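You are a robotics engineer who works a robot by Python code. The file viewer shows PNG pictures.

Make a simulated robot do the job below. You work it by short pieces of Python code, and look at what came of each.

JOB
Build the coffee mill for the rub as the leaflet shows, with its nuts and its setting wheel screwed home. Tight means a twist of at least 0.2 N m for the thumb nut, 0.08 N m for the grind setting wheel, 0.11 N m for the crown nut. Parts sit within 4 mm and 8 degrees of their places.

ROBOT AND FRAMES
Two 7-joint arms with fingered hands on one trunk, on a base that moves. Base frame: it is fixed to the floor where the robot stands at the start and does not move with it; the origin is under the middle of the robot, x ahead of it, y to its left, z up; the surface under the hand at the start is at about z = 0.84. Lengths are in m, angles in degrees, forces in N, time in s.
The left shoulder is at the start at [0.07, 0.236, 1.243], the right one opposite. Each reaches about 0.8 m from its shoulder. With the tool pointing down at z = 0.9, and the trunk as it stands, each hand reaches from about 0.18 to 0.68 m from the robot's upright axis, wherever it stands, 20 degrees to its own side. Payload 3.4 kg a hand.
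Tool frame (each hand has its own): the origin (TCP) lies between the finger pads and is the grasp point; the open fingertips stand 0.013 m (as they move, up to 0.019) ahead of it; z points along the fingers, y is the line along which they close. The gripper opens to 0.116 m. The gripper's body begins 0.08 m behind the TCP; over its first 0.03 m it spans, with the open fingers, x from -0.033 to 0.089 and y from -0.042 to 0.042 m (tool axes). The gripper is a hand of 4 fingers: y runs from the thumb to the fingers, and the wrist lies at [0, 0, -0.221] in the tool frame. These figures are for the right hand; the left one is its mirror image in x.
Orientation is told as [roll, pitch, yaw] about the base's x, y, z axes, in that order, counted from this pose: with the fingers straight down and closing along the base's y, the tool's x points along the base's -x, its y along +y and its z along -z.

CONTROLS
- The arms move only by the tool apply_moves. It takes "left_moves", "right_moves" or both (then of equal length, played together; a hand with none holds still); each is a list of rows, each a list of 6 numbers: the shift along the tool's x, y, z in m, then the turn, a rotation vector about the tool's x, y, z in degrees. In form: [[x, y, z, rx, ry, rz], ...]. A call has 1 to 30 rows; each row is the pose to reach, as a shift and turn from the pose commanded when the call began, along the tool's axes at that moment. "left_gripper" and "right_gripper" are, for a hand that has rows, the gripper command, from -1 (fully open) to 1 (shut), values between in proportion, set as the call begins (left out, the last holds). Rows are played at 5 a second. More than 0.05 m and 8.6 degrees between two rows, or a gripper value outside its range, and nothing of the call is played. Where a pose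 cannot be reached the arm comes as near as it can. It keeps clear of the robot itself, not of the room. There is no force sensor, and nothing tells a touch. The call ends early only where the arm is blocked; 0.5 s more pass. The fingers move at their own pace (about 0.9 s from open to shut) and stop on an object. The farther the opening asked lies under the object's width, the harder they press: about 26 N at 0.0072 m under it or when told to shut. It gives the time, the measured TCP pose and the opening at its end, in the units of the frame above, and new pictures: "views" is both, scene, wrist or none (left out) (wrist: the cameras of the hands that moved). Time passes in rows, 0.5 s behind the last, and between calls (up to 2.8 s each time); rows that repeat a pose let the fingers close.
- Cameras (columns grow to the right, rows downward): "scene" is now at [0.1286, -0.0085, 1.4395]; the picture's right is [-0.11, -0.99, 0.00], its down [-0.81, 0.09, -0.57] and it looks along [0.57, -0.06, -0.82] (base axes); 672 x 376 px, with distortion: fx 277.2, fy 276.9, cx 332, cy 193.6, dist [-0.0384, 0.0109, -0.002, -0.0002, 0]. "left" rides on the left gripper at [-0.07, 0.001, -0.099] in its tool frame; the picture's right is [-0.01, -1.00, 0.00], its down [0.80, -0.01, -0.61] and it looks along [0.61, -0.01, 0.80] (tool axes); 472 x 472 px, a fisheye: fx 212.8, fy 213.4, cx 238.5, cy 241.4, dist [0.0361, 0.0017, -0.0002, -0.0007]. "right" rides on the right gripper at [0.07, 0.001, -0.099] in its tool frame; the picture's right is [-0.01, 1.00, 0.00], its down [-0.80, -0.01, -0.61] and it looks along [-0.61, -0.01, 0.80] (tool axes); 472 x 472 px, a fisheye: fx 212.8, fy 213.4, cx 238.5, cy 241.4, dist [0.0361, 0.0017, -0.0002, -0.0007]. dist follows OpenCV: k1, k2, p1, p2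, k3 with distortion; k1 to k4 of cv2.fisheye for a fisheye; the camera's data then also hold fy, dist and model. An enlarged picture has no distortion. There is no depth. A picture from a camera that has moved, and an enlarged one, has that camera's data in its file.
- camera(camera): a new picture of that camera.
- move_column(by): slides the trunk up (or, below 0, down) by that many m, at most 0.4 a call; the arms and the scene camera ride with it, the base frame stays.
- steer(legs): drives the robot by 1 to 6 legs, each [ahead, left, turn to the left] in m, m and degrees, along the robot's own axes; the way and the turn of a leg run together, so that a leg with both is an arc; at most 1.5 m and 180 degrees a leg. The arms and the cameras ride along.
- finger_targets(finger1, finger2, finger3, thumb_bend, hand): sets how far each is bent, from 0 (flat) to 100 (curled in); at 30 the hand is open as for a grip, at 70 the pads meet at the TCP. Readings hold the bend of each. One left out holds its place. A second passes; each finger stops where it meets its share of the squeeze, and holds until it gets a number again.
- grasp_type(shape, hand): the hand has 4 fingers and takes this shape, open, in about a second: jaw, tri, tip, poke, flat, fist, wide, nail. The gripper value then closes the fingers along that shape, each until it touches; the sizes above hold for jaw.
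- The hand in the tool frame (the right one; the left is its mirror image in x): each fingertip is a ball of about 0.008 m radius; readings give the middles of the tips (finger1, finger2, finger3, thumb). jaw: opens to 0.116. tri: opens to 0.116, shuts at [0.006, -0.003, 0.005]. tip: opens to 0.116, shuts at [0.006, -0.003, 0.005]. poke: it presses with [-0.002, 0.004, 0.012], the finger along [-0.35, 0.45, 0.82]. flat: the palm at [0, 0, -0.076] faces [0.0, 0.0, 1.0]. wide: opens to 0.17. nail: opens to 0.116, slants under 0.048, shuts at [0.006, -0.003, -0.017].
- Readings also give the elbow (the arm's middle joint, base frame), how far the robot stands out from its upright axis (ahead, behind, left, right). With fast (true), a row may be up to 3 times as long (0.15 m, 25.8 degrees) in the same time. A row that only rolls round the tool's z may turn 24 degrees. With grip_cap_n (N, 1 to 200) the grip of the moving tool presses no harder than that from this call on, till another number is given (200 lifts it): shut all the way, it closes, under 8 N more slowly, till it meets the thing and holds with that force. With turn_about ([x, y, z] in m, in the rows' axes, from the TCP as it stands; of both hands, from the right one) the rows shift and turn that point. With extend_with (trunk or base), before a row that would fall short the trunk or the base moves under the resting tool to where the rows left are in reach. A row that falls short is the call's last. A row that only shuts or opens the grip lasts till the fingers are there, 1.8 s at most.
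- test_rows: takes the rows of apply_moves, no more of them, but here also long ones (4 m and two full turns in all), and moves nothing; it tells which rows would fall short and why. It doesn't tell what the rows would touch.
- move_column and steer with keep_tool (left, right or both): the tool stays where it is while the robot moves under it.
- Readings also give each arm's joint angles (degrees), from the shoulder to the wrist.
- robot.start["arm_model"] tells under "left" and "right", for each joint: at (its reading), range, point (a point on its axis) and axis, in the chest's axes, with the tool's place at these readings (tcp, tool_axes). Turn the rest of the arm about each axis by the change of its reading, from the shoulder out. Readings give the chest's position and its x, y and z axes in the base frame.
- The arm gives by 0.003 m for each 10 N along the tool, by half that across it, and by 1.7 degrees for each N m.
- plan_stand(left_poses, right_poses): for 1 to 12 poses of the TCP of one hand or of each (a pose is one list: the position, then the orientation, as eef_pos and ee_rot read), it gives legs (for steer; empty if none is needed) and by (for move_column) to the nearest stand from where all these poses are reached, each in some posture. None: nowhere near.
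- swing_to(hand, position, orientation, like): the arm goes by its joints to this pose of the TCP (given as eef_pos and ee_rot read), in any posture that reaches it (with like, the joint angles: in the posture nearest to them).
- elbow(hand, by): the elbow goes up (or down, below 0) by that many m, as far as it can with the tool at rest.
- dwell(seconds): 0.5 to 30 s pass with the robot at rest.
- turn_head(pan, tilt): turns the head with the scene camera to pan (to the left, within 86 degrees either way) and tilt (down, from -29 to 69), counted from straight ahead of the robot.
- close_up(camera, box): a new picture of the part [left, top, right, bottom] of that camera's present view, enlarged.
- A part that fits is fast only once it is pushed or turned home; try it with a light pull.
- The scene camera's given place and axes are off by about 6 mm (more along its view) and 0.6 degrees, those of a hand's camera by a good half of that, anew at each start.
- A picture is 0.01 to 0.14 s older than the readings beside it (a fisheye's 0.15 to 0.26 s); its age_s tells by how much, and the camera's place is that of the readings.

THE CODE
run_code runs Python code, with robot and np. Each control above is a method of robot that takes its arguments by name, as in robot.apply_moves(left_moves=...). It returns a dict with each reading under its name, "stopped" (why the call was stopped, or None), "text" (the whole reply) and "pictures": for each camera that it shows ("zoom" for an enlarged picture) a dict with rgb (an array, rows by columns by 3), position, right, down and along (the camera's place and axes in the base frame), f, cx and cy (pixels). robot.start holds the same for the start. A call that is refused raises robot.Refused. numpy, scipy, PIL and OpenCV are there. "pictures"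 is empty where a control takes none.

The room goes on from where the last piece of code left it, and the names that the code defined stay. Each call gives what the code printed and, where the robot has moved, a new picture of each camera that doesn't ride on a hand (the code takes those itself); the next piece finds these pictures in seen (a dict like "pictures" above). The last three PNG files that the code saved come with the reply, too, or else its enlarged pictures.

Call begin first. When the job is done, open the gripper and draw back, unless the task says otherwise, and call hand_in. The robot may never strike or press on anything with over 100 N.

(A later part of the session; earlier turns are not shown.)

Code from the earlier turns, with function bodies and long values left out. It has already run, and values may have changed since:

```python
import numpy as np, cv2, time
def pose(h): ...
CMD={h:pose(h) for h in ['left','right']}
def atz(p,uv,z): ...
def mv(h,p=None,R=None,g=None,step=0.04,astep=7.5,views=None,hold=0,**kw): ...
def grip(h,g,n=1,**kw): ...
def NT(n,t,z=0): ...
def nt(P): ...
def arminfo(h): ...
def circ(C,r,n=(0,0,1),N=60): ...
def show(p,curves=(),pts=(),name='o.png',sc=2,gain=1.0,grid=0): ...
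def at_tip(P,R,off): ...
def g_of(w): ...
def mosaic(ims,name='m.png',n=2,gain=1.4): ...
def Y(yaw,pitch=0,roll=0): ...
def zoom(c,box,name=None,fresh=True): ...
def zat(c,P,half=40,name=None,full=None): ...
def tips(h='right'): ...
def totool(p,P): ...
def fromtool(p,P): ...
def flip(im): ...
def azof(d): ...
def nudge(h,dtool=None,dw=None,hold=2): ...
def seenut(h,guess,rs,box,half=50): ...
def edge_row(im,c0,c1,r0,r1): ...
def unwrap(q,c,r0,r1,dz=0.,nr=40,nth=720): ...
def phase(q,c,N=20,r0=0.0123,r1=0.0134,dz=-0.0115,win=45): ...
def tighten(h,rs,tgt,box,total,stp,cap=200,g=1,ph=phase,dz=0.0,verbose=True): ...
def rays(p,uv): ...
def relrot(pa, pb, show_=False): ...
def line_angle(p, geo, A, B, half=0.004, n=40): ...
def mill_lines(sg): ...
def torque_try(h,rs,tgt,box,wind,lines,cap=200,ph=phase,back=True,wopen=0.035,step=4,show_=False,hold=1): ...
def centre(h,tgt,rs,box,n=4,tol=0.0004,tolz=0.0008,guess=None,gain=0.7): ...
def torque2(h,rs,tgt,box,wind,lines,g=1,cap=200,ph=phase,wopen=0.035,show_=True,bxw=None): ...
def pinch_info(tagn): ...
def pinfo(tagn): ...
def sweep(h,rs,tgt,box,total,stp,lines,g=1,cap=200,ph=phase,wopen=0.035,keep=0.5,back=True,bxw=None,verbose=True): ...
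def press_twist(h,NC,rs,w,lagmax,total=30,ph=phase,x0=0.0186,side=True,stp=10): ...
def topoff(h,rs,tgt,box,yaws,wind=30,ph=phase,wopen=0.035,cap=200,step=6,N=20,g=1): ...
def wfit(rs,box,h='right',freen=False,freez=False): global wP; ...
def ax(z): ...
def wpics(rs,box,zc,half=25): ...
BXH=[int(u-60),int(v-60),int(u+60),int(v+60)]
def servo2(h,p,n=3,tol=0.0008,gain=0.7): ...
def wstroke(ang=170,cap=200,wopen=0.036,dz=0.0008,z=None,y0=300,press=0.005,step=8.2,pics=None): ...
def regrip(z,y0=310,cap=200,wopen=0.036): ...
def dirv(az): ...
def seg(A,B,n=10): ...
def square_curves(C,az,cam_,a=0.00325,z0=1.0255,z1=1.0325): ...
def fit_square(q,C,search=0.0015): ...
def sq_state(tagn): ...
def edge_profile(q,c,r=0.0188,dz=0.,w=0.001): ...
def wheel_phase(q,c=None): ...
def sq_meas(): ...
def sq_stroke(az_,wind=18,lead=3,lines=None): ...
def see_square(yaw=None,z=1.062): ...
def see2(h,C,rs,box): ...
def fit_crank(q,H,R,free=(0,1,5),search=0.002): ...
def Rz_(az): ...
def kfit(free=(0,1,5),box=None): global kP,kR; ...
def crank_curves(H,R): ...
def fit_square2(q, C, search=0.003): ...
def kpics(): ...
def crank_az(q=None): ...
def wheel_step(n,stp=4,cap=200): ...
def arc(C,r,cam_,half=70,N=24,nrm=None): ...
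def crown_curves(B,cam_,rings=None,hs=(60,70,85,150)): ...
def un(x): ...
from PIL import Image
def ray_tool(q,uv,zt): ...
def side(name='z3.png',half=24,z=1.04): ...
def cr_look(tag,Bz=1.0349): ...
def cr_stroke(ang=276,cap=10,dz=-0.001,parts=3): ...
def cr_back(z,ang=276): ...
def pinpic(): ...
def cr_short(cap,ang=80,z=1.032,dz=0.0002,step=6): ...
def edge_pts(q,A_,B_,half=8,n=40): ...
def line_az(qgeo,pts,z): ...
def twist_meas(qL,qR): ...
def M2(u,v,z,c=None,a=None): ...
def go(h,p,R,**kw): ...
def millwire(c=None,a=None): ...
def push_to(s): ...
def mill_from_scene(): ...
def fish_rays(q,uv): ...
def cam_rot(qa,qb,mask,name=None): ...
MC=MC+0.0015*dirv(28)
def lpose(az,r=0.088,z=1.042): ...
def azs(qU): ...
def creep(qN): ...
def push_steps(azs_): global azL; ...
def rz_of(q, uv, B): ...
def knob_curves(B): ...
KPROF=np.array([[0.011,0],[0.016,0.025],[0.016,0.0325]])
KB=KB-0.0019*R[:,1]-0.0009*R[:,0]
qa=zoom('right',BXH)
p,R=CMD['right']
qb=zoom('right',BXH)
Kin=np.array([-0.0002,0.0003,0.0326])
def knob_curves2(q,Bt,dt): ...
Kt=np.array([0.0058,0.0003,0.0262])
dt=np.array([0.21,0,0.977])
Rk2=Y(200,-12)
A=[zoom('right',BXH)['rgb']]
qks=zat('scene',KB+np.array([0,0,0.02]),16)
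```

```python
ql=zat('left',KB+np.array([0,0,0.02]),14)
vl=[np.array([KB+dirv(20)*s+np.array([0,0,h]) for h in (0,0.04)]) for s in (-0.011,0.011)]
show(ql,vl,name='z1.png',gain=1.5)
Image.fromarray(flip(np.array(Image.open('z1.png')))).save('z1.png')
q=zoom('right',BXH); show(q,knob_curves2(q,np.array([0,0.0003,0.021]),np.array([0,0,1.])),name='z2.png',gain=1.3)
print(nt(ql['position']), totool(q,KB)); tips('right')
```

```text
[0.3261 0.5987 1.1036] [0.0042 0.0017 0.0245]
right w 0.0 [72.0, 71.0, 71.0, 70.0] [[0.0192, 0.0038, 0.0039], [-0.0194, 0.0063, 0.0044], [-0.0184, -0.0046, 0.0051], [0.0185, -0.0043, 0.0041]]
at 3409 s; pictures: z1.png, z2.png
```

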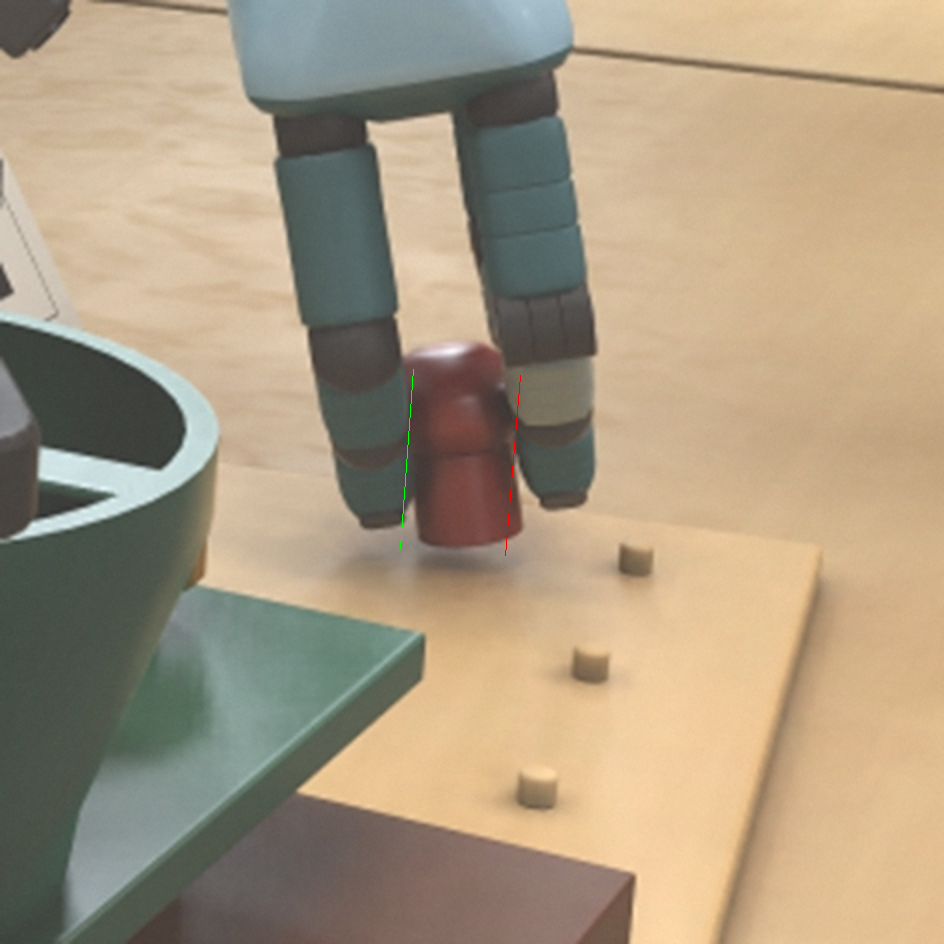

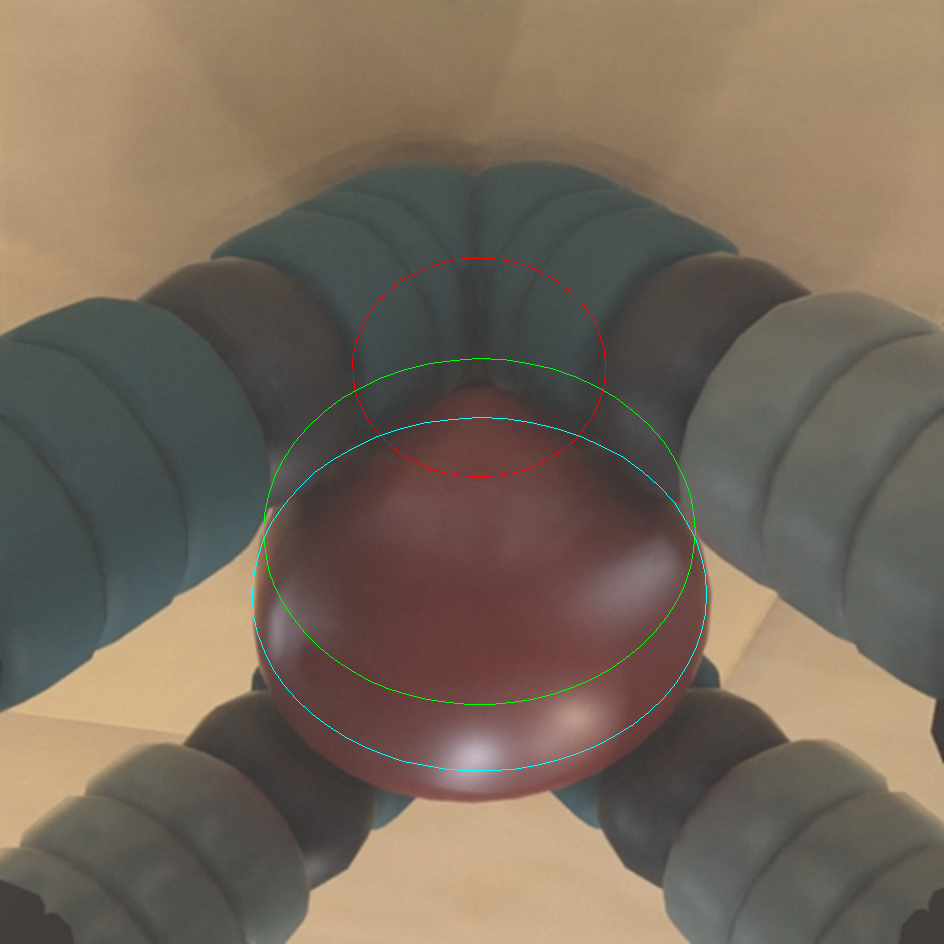

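```python
Kt=np.array([0.0008,0.0003,0.0185])
p,R=pose('right'); Bnow=p+R@Kt; print(nt(Bnow))
Rk3=Y(200,-2.5)
pc,Rc=CMD['right']; Bc_=pc+Rc@Kt
mv('right',at_tip(Bc_,Rk3,Kt),Rk3,step=0.004,astep=2.5)
def lview():
    robot.dwell(seconds=0.6)
    ql=zat('left',KB+np.array([0,0,0.02]),8)
    show(ql,[np.array([KB+dirv(20)*s+np.array([0,0,h]) for h in (0,0.04)]) for s in (-0.02,0.02)],name='t.png',gain=1.0,sc=1)
    return flip(np.array(Image.open('t.png')))
A=[lview(),zoom('right',BXH)['rgb']]
nudge('right',dw=np.array([0,0,-0.003]))
A+=[lview(),zoom('right',BXH)['rgb']]
p,R=pose('right'); print(nt(p+R@Kt))
mosaic(A,'m.png')
```

```text
[ 0.5069 -0.1079  0.854 ]
[ 0.5063 -0.1096  0.8505]
at 3413 s; pictures: scene, t.png, m.png
```

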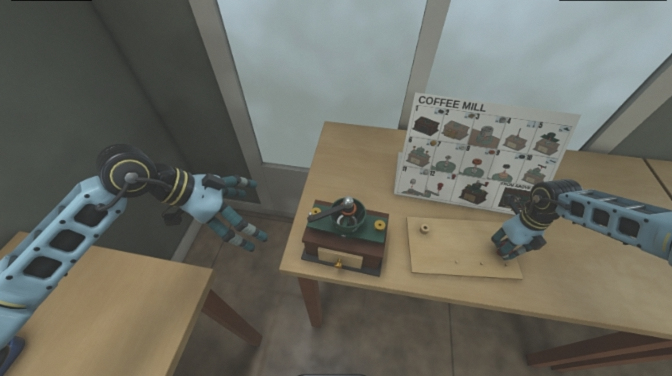

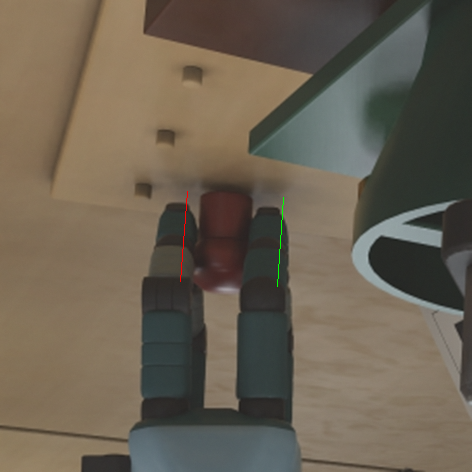

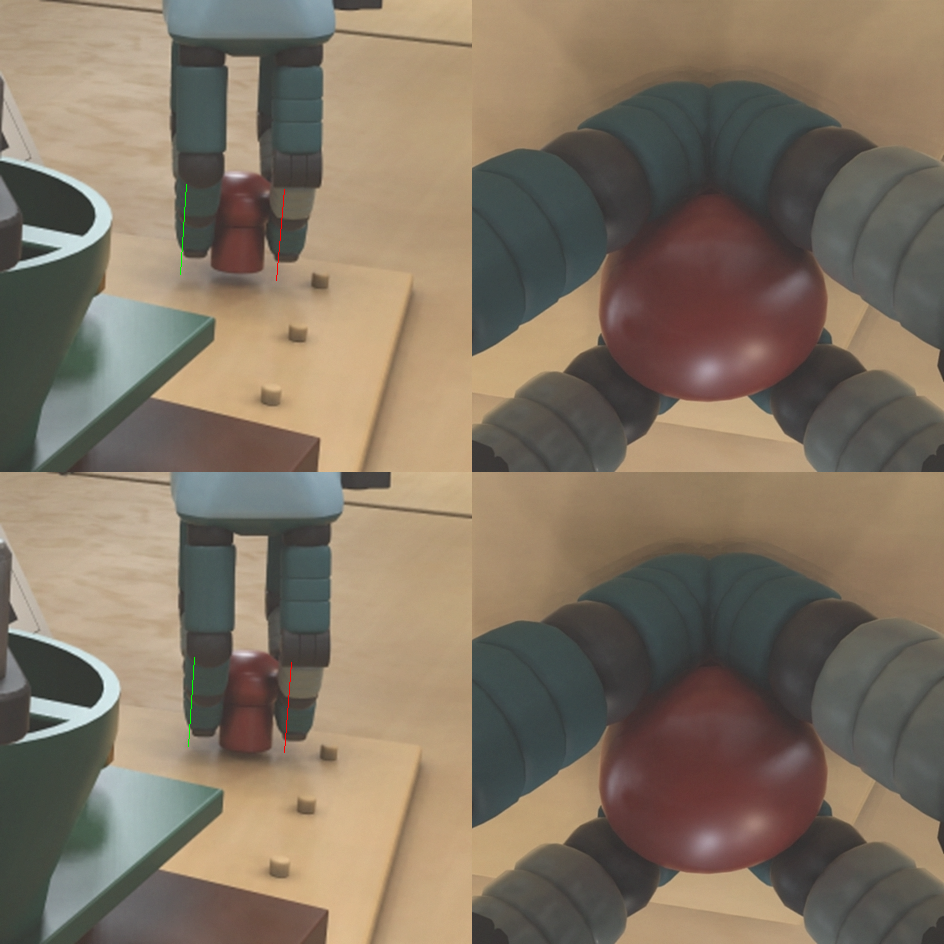

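```python
A=[]
for k in range(2):
    nudge('right',dw=np.array([0,0,-0.0017]))
    A+=[lview(),zoom('right',BXH)['rgb']]
    p,R=pose('right'); print(nt(p+R@Kt), np.round((p-CMD['right'][0])*1e3,1))
mosaic(A,'m.png')
```

```text
[ 0.5071 -0.1091  0.8494] [ 1.2  0.3 -0.5]
[ 0.5076 -0.1085  0.847 ] [ 1.9  0.7 -1.2]
at 3417 s; pictures: scene, t.png, m.png
```

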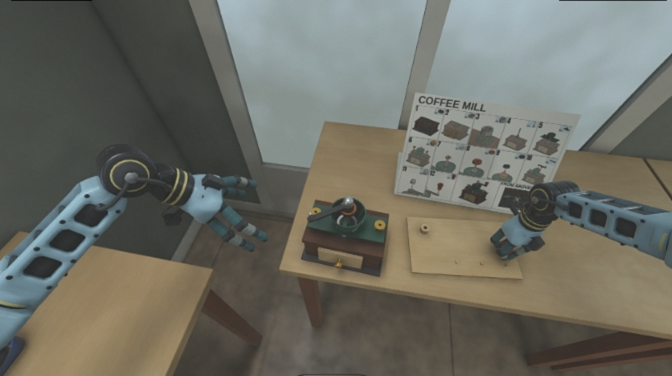

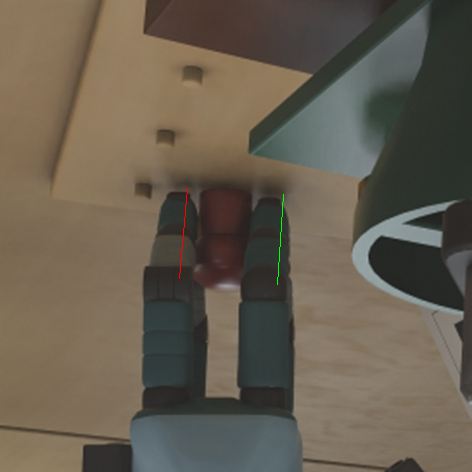

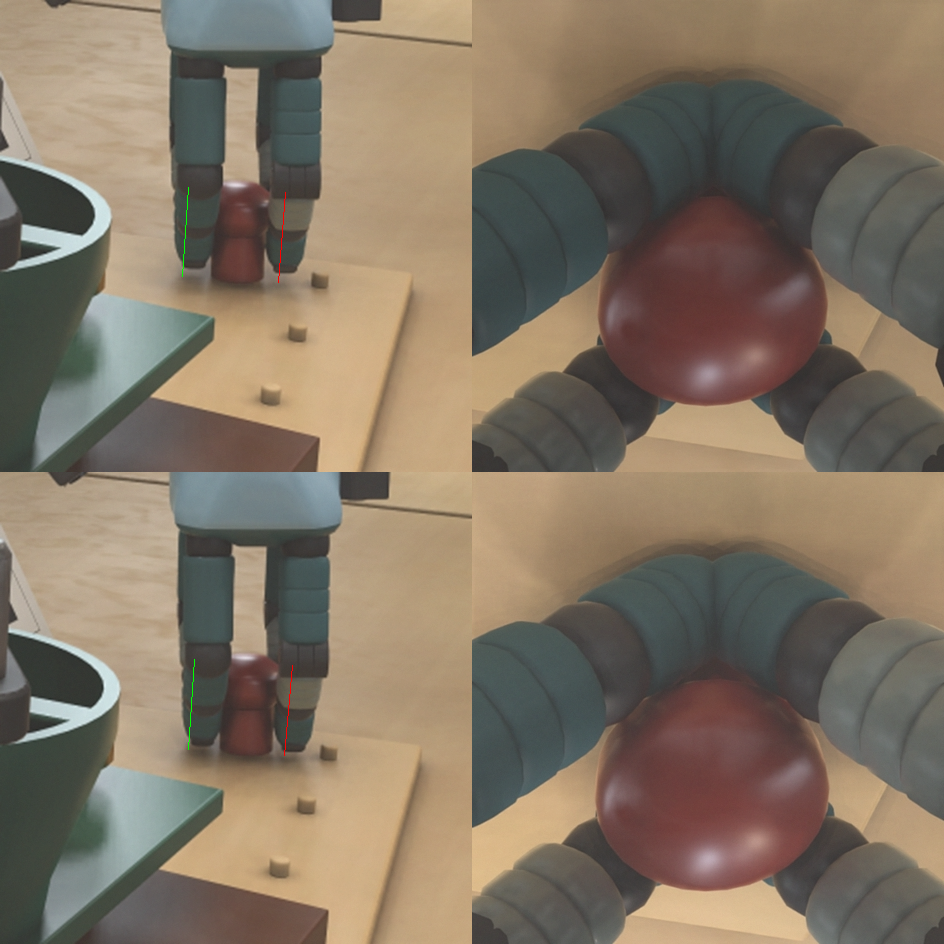

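```python
grip('right',g_of(0.02),2); grip('right',g_of(0.05),3)
robot.dwell(seconds=0.6)
p,R=pose('right'); KB=p+R@np.array([0,0.0003,0.016]); KB[2]=0.847
q=zoom('right',BXH); show(q,knob_curves(KB),name='z2.png',gain=1.3,sc=1)
p,R=CMD['right']
mv('right',p+np.array([0,0,0.04]),R,step=0.01)
Rk=Y(200,0)
Kin=np.array([0.0183,0.0002,0.0335])
mv('right',at_tip(KB+np.array([0,0,0.022]),Rk,Kin),Rk,step=0.01)
servo2('right',at_tip(KB+np.array([0,0,0.022]),Rk,Kin))
robot.dwell(seconds=0.7)
q=zoom('right',[186,140,298,252]); show(q,knob_curves(KB),name='z1.png',gain=1.3); print(totool(q,KB))
```

```text
[0.0183 0.0008 0.0556]
at 3426 s; pictures: scene, z2.png, z1.png
```

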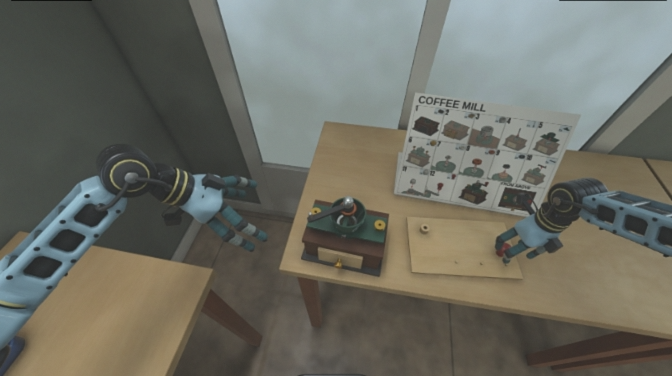

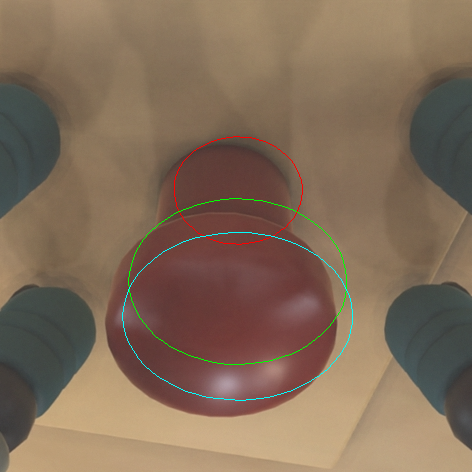

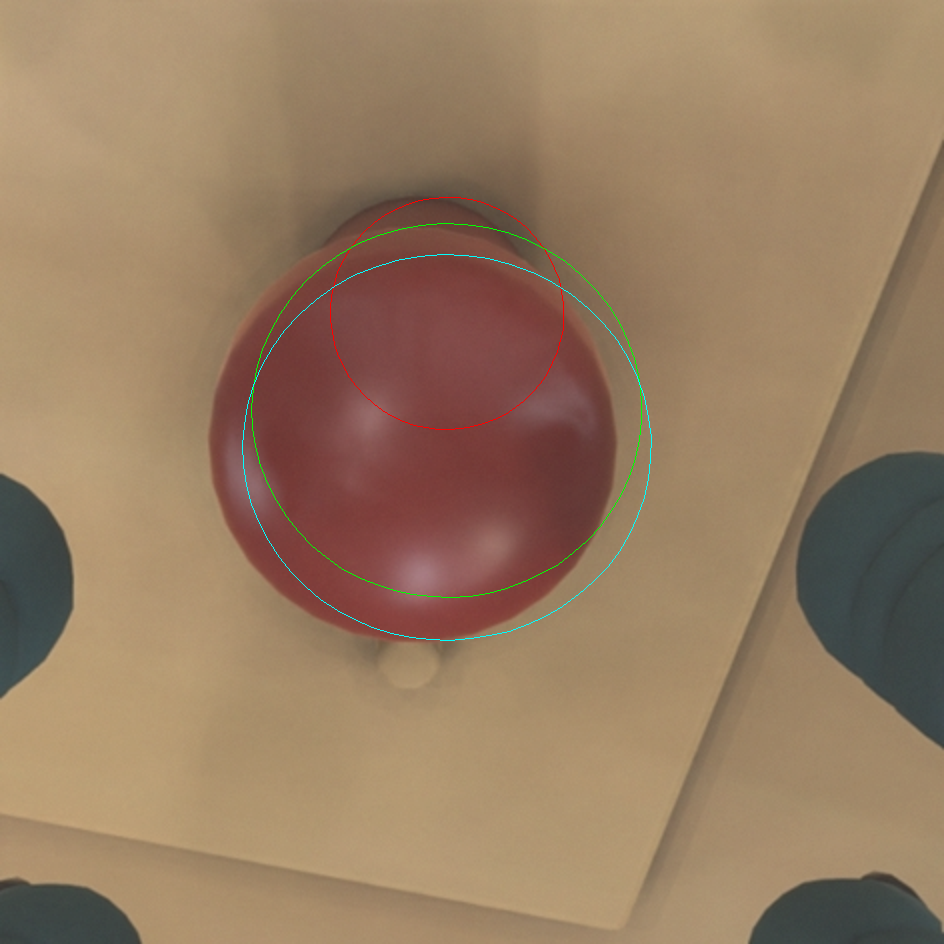

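```python
p,R=pose('right')
KB=KB-0.00265*R[:,1]; KB[2]=0.847
Kin=np.array([0.0183,0.0002,0.0345])
mv('right',at_tip(KB,Rk,Kin),Rk,step=0.008,g=g_of(0.044))
servo2('right',at_tip(KB,Rk,Kin))
robot.dwell(seconds=0.7)
BXKN=[186,145,298,257]
q=zoom('right',BXKN); show(q,knob_curves(KB)+[circ(fromtool(q,np.array([0.0183,0.0002,0.0045])),0.016)],name='z1.png',gain=1.3); print(totool(q,KB)); tips('right')
```

```text
[0.0192 0.0003 0.0337]
right w 0.0437 [55.0, 55.0, 55.0, 55.0] [[0.02, 0.0298, 0.0048], [-0.0191, 0.0301, 0.0037], [-0.0188, -0.0307, 0.0044], [0.0199, -0.0301, 0.0046]]
at 3431 s; pictures: scene, z1.png
```

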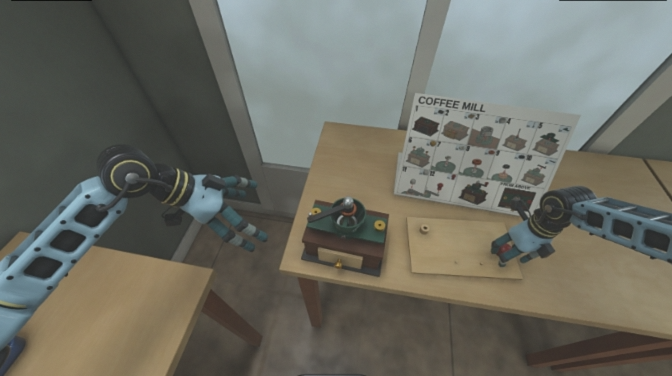

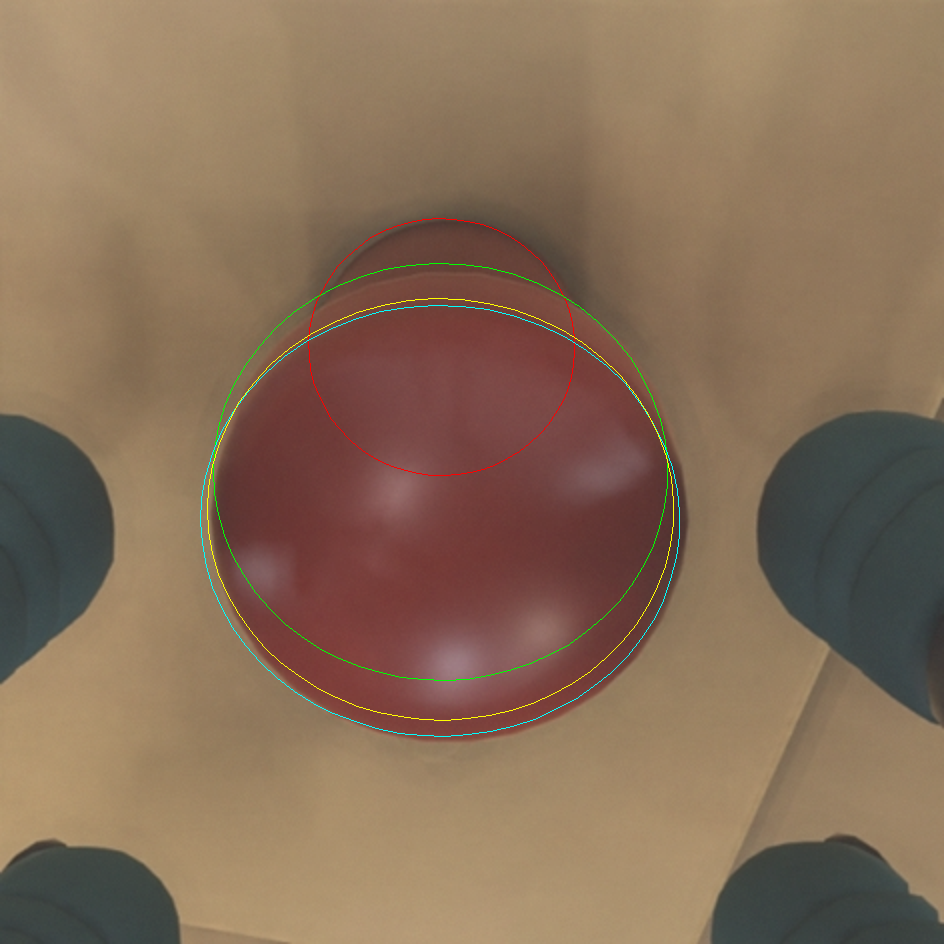

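```python
nudge('right',dtool=np.array([0.0005,0.0007,0]))
grip('right',1,5,grip_cap_n=10)
robot.dwell(seconds=0.6)
qa=zoom('right',BXKN); tips('right')
p,R=CMD['right']
mv('right',p+np.array([0,0,0.012]),R,step=0.005)
robot.dwell(seconds=0.7)
qb=zoom('right',BXKN); tips('right')
Kin=np.array([0.0186,0.0002,0.0337])
show(qa,knob_curves(fromtool(qa,Kin)),name='z1.png',gain=1.3,sc=1)
show(qb,knob_curves(fromtool(qb,Kin)),name='z2.png',gain=1.3)
Image.fromarray(lview()).save('z3.png')
```

```text
right w 0.0235 [60.0, 64.0, 71.0, 60.0] [[0.0191, 0.0229, 0.0051], [-0.0187, 0.0162, 0.0039], [-0.0188, -0.0061, 0.0041], [0.0193, -0.0217, 0.0037]]
right w 0.0172 [62.0, 71.0, 71.0, 60.0] [[0.0193, 0.0212, 0.0041], [-0.019, 0.0064, 0.005], [-0.0189, -0.0049, 0.0041], [0.0191, -0.0209, 0.0041]]
at 3438 s; pictures: scene, z2.png, t.png, z3.png
```

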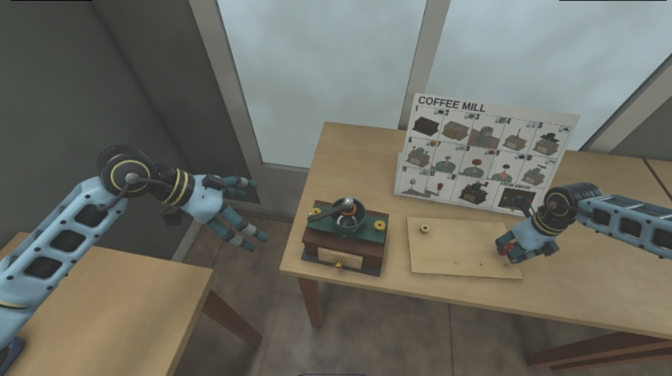

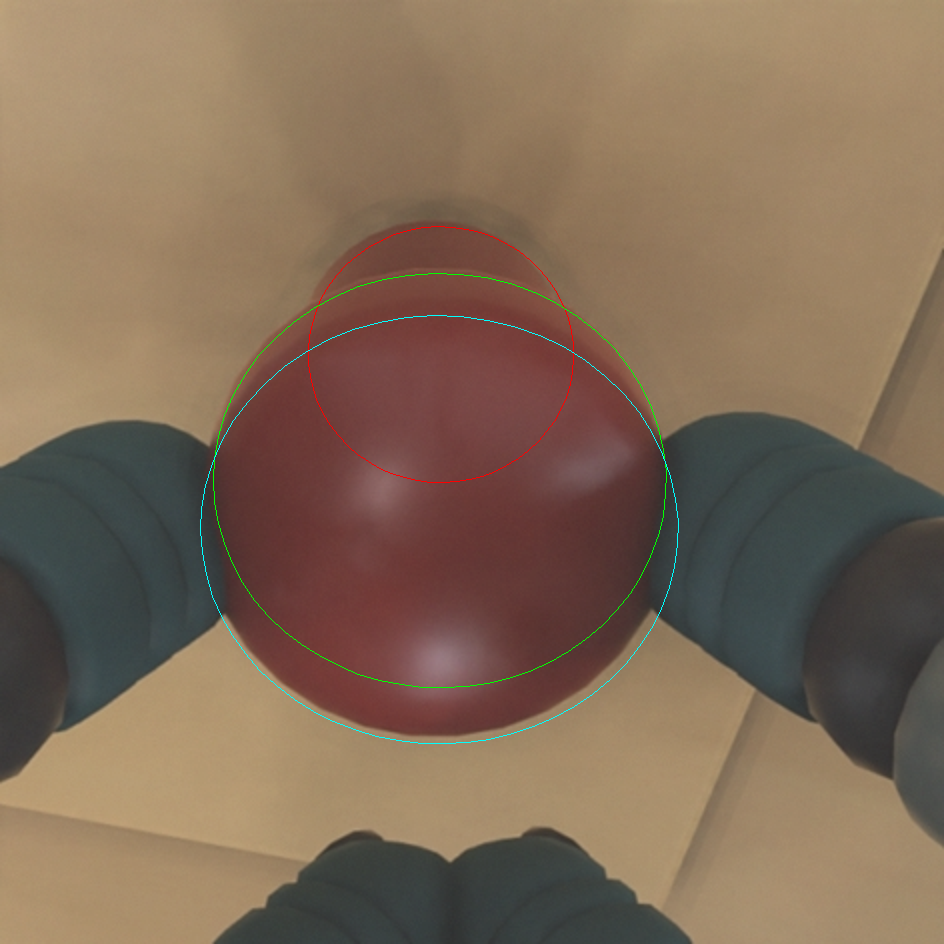

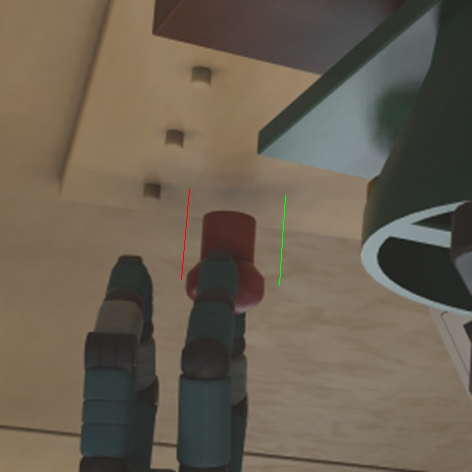

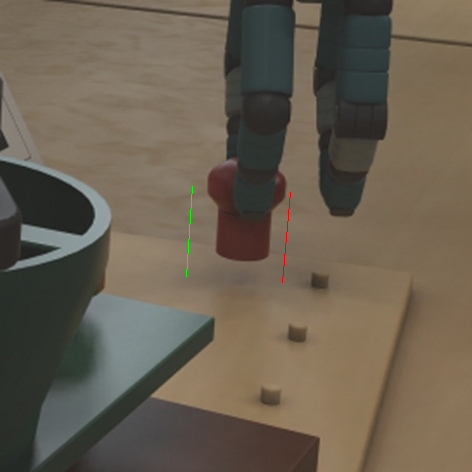

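```python
Kin=np.array([0.019,0.0001,0.0337])
go('left',NT(0.385,0.495,1.032),Y(112,45),step=0.025)
p,R=CMD['right']
go('right',np.array([p[0],p[1],1.115]),R,step=0.025)
qb2=zoom('right',BXKN)
PIN=ax(1.049)+0.0875*dirv(130)
Rk=Y(160)
go('right',at_tip(NT(0.45,0.15,1.09),Y(180),Kin),Y(180),step=0.025)
go('right',at_tip(PIN+np.array([0,0,0.036])+0.02*dirv(160),Rk,Kin),Rk,step=0.025)
robot.dwell(seconds=0.7)
arminfo('right'); arminfo('left')
q=zoom('right',[170,95,310,235]); show(q,knob_curves(fromtool(q,Kin))+[circ(PIN,0.0035)],name='z1.png',gain=1.3)
ql=zat('left',PIN+np.array([0,0,0.02]),45); show(ql,[circ(PIN,0.0035),circ(fromtool(q,Kin),0.011)],name='z3.png',gain=1.4)
```

```text
every row is in reach
left fingertips at the last pose, as now bent (base frame): [[0.474, 0.331, 1.015], [0.474, 0.304, 1.042], [0.606, 0.306, 1.042], [0.606, 0.332, 1.015]]
every row is in reach
right fingertips at the last pose, as now bent (base frame): [[0.434, -0.302, 1.11], [0.397, -0.286, 1.109], [0.397, -0.275, 1.109], [0.435, -0.26, 1.11]]
every row is in reach
right fingertips at the last pose, as now bent (base frame): [[0.468, -0.039, 1.119], [0.438, -0.013, 1.118], [0.442, -0.002, 1.118], [0.483, -0.001, 1.119]]
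every row is in reach
right fingertips at the last pose, as now bent (base frame): [[0.493, 0.203, 1.114], [0.473, 0.238, 1.113], [0.481, 0.246, 1.113], [0.52, 0.234, 1.114]]
tcp [0.375  0.3917 1.1165] wrist [0.3718 0.3925 1.3387] elbow [0.3607 0.0882 1.3526] clr 0.496 [96.3, 7.0, -93.9, 90.3, -83.8, 86.9, 23.3]
tcp [0.3887 0.4957 1.0316] wrist [0.3268 0.6398 1.1892] elbow [0.035  0.7171 1.1472] clr 0.636 [12.4, 49.1, -19.5, 111.7, -94.6, 71.6, 39.0]
at 3448 s; pictures: scene, z1.png, z3.png
```

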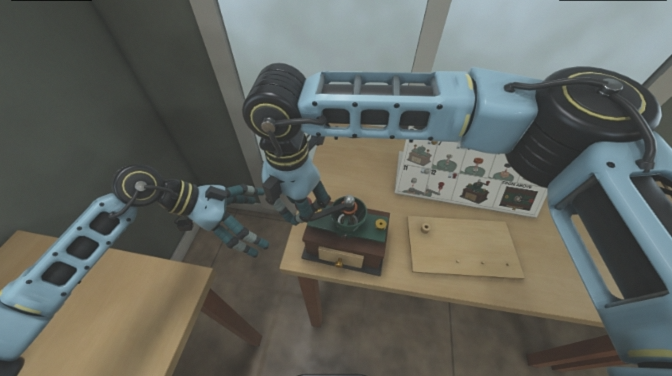

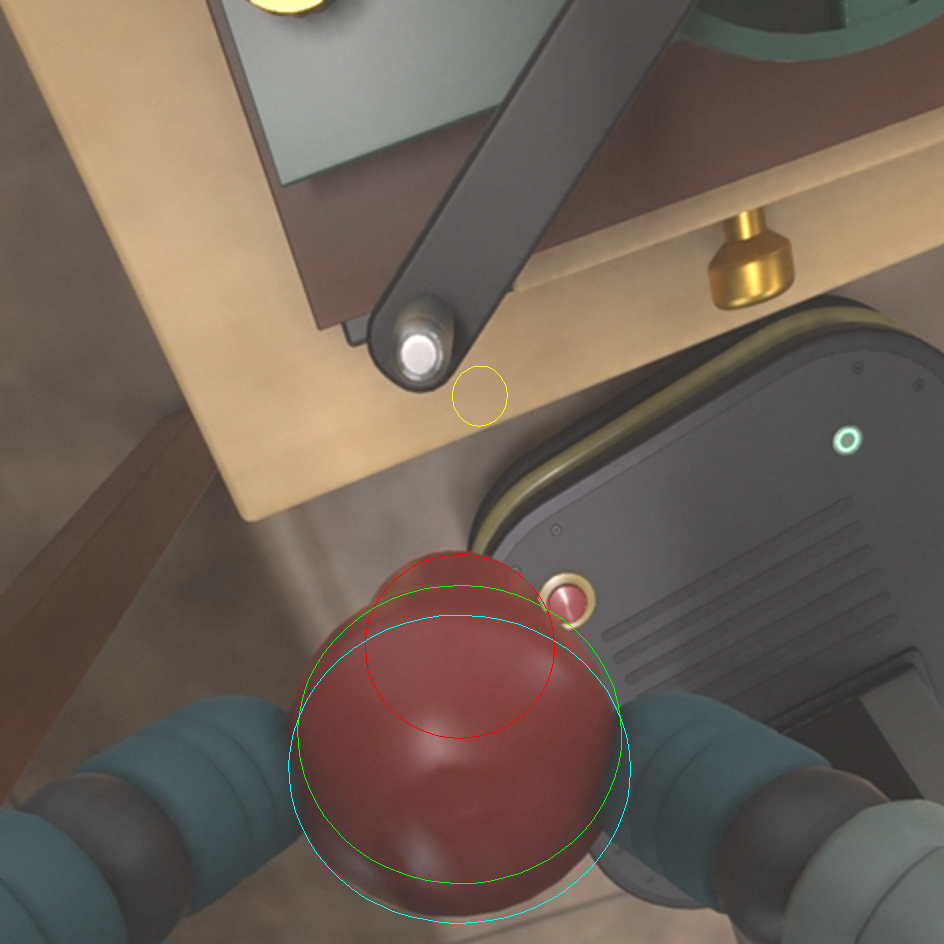

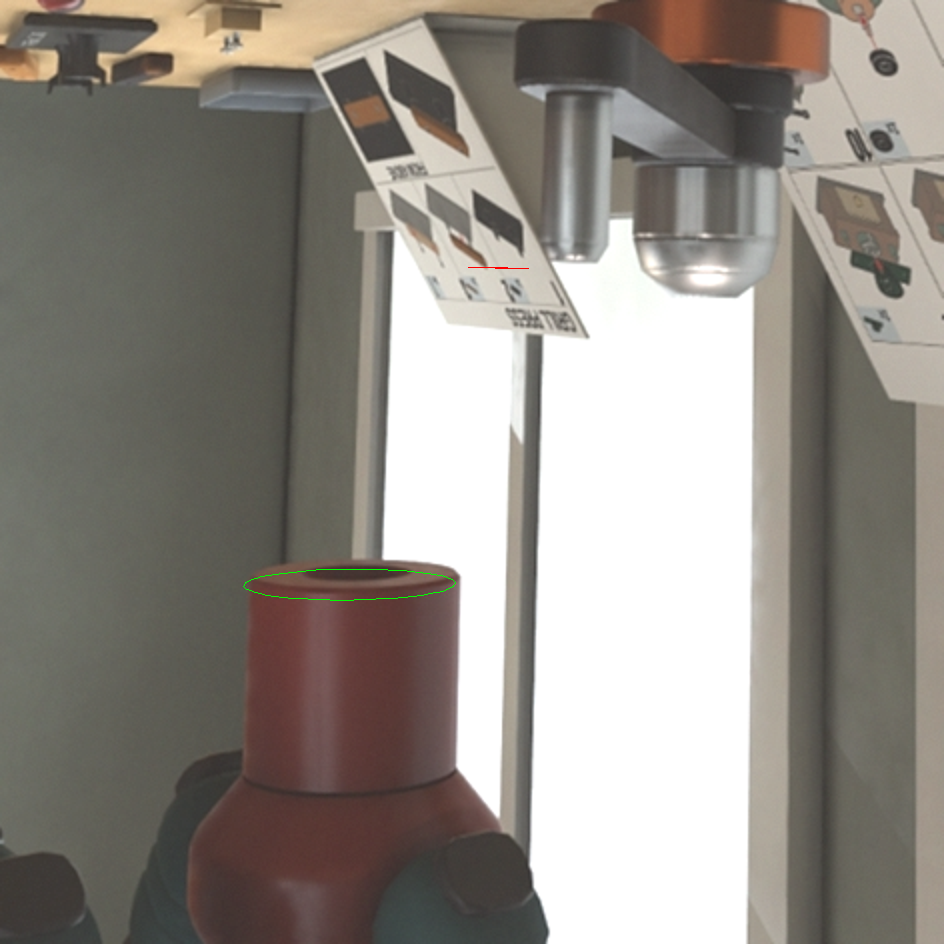

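```python
PIN=atz(q,(420/2,355/2),1.0495); print(nt(PIN), azof(PIN-MC), np.linalg.norm((PIN-MC)[:2]))
mv('right',at_tip(PIN+np.array([0,0,0.028]),Rk,Kin),Rk,step=0.01)
servo2('right',at_tip(PIN+np.array([0,0,0.028]),Rk,Kin))
robot.dwell(seconds=0.7)
q=zoom('right',[186,115,298,227]); show(q,knob_curves(fromtool(q,Kin))+[circ(PIN,0.0035),circ(PIN-np.array([0,0,0.019]),0.0065)],name='z1.png',gain=1.3)
mv('right',at_tip(PIN+np.array([0,0,0.003]),Rk,Kin),Rk,step=0.008)
servo2('right',at_tip(PIN+np.array([0,0,0.003]),Rk,Kin),tol=0.0005)
def kside(name=None,half=30,dz=0.0):
    ql=zat('left',PIN+np.array([0,0,dz]),half); im=flip(ql['rgb'])
    if name: Image.fromarray(np.clip(im*1.3,0,255).astype(np.uint8)).resize((944,944),Image.BICUBIC).save(name)
    return im
robot.dwell(seconds=0.7)
kside('z3.png')
q=zoom('right',[186,115,298,227]); show(q,knob_curves(fromtool(q,Kin))+[circ(PIN,0.0035),circ(PIN-np.array([0,0,0.019]),0.0065)],name='z2.png',gain=1.3)
print(nt(fromtool(q,Kin)))
```

```text
[0.4188 0.3818 1.0495] 124.18732590070908 0.08744514816238004
[0.4189 0.3821 1.0525]
at 3459 s; pictures: scene, z1.png, z3.png, z2.png
```

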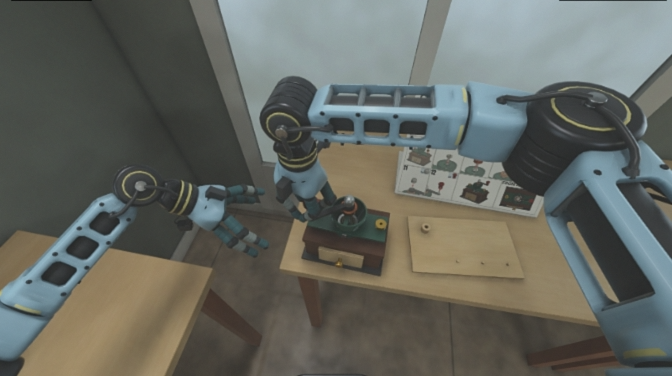

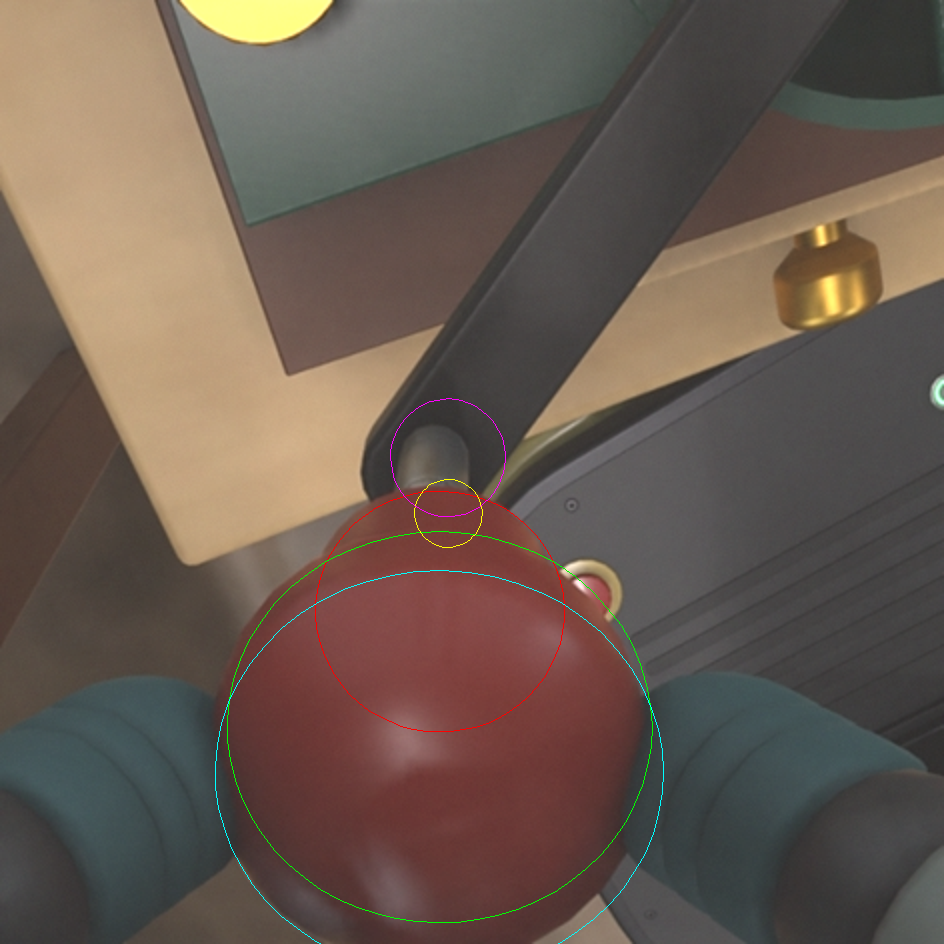

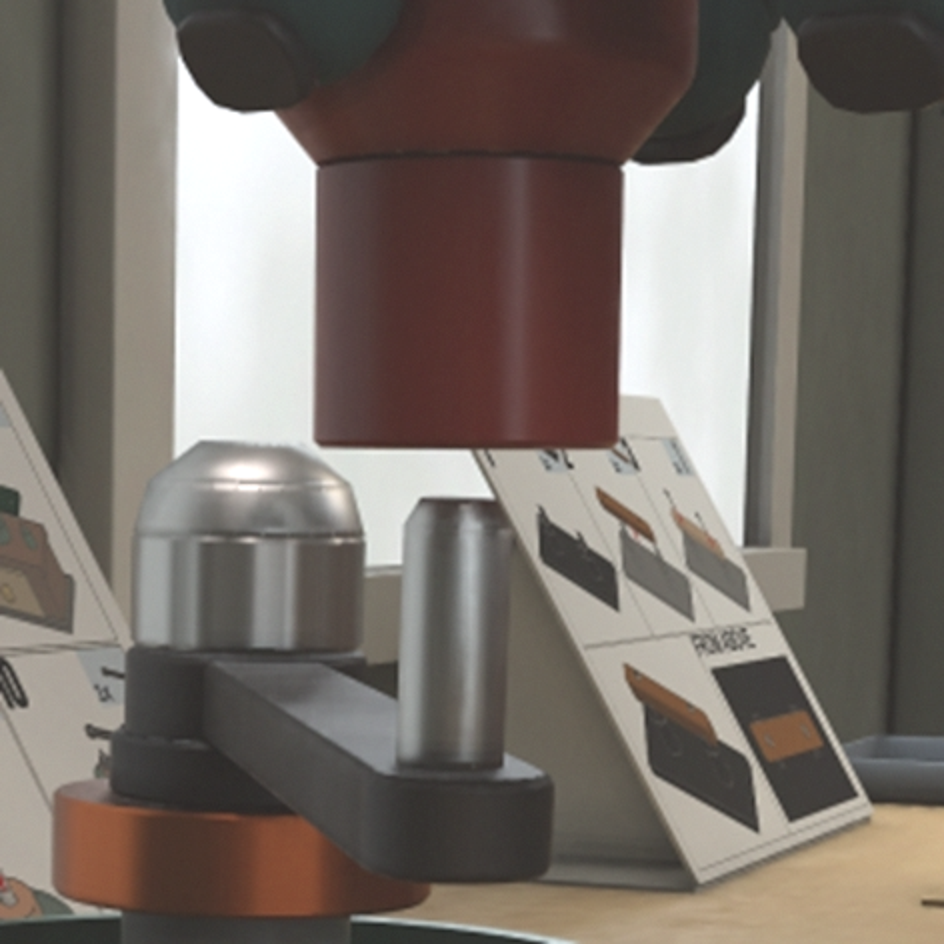

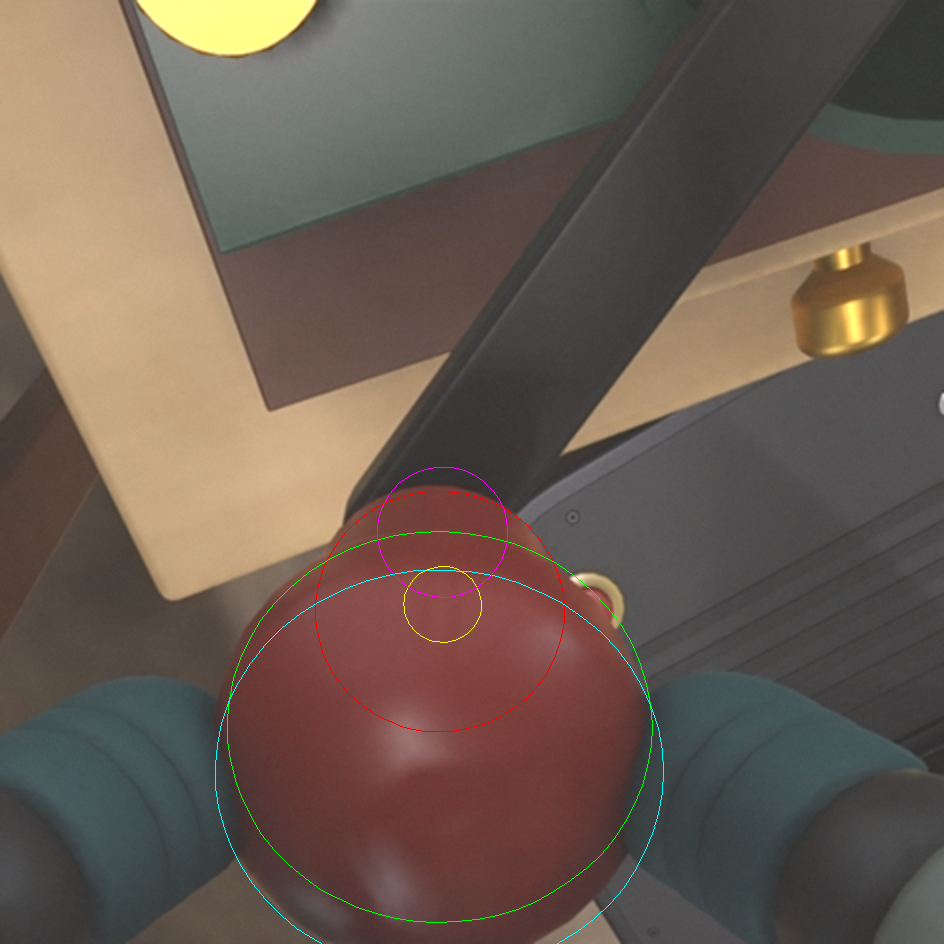

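```python
nudge('right',dw=0.0012*dirv(70))
robot.dwell(seconds=0.6)
A=[kside()]
off0=(pose('right')[0]-CMD['right'][0])
for k in range(5):
    nudge('right',dw=np.array([0,0,-0.003]))
    robot.dwell(seconds=0.5)
    A.append(kside())
    e=(pose('right')[0]-CMD['right'][0]-off0)*1e3
    p,R=pose('right'); print(nt(p+R@Kin),np.round(e,1))
    if e[2]>2.2: break
mosaic(A,'m.png',n=3)
q=zoom('right',[186,115,298,227]); show(q,knob_curves(fromtool(q,Kin)),name='z2.png',gain=1.3,sc=1)
```

```text
[0.4182 0.3833 1.0489] [ 0.5  0.9 -1.2]
[0.4188 0.3835 1.0461] [ 1.2  0.9 -1. ]
[0.4191 0.3807 1.0452] [ 0.5 -1.8  1.1]
[0.4185 0.382  1.0426] [ 0.3 -0.4  1.5]
[0.4182 0.3824 1.0389] [0.2 0.1 0.8]
at 3471 s; pictures: scene, m.png, z2.png
```

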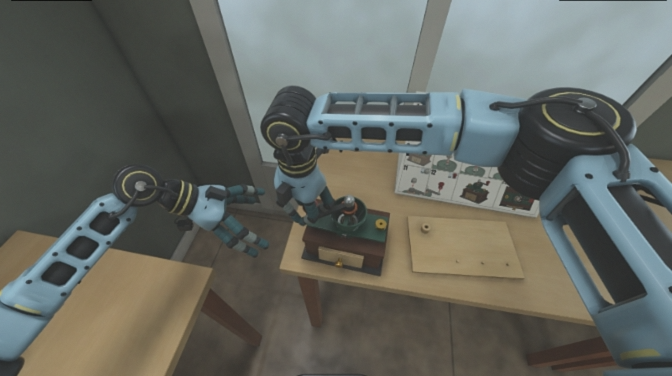

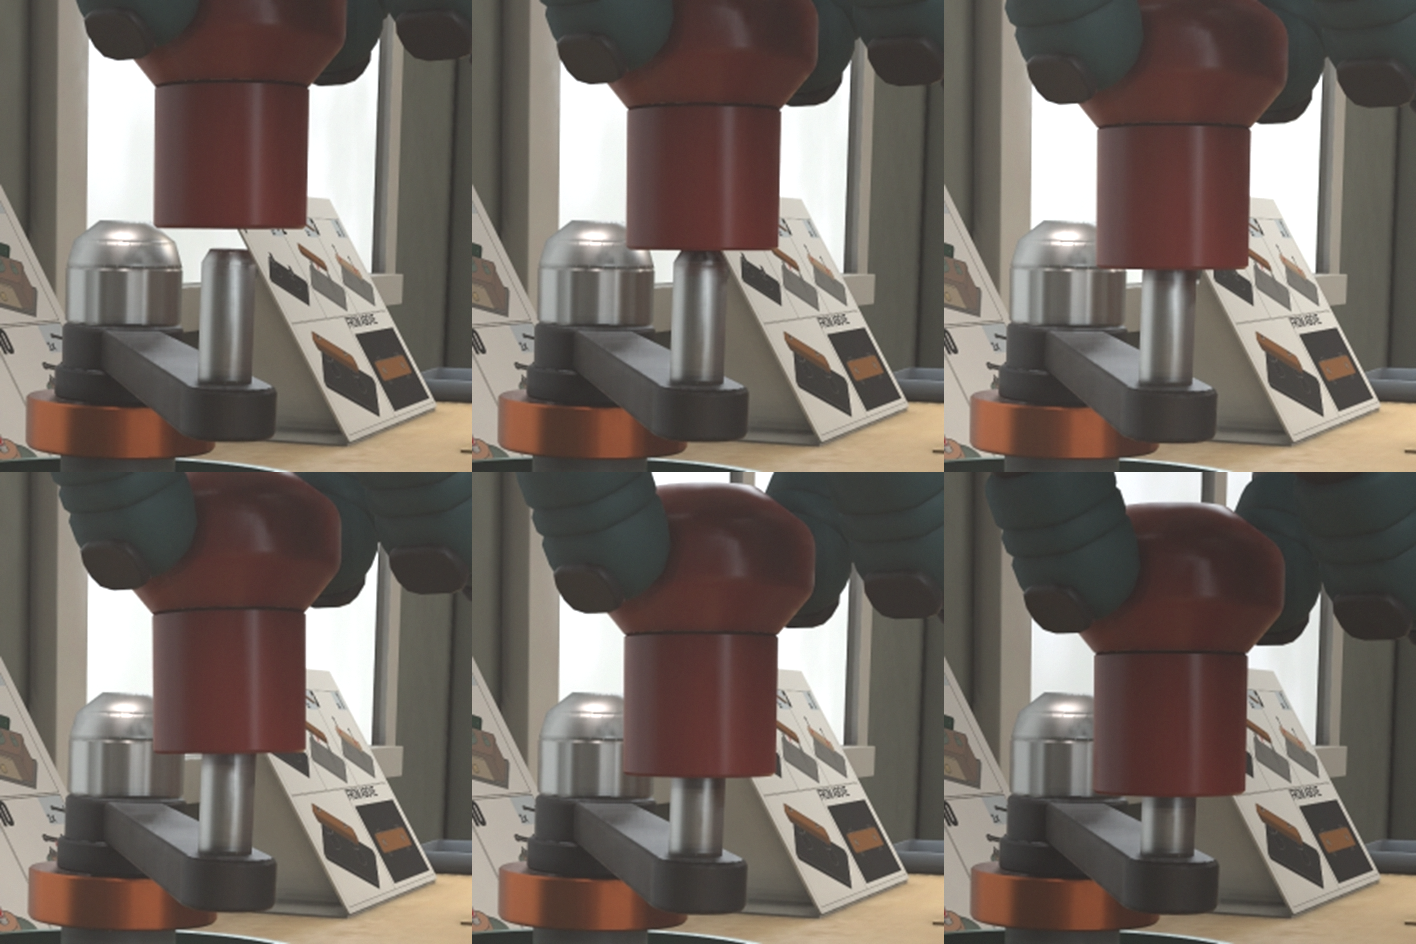

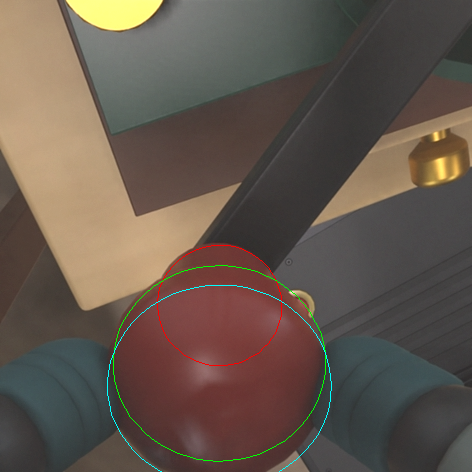

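```python
grip('right',1,3,grip_cap_n=20)
A=[]
for k in range(6):
    nudge('right',dw=np.array([0,0,-0.002]))
    robot.dwell(seconds=0.5)
    A.append(kside(dz=-0.005))
    e=(pose('right')[0]-CMD['right'][0]-off0)*1e3
    p,R=pose('right'); print(nt(p+R@Kin),np.round(e,1))
    if e[2]>3.2: break
mosaic(A,'m.png',n=3)
q=zoom('right',[186,115,298,227]); show(q,knob_curves(fromtool(q,Kin)),name='z2.png',gain=1.3,sc=1)
```

```text
[0.4175 0.3834 1.038 ] [-0.1  1.3  1.9]
[0.4175 0.3841 1.0355] [0.1 2.  1.4]
[0.4183 0.383  1.0335] [0.5 0.7 1.4]
[0.4192 0.381  1.0296] [ 0.6 -1.5 -0.5]
[0.4187 0.3825 1.0299] [0.7 0.  1.8]
[0.4182 0.3823 1.0295] [0.1 0.1 3.3]
at 3483 s; pictures: scene, m.png, z2.png
```

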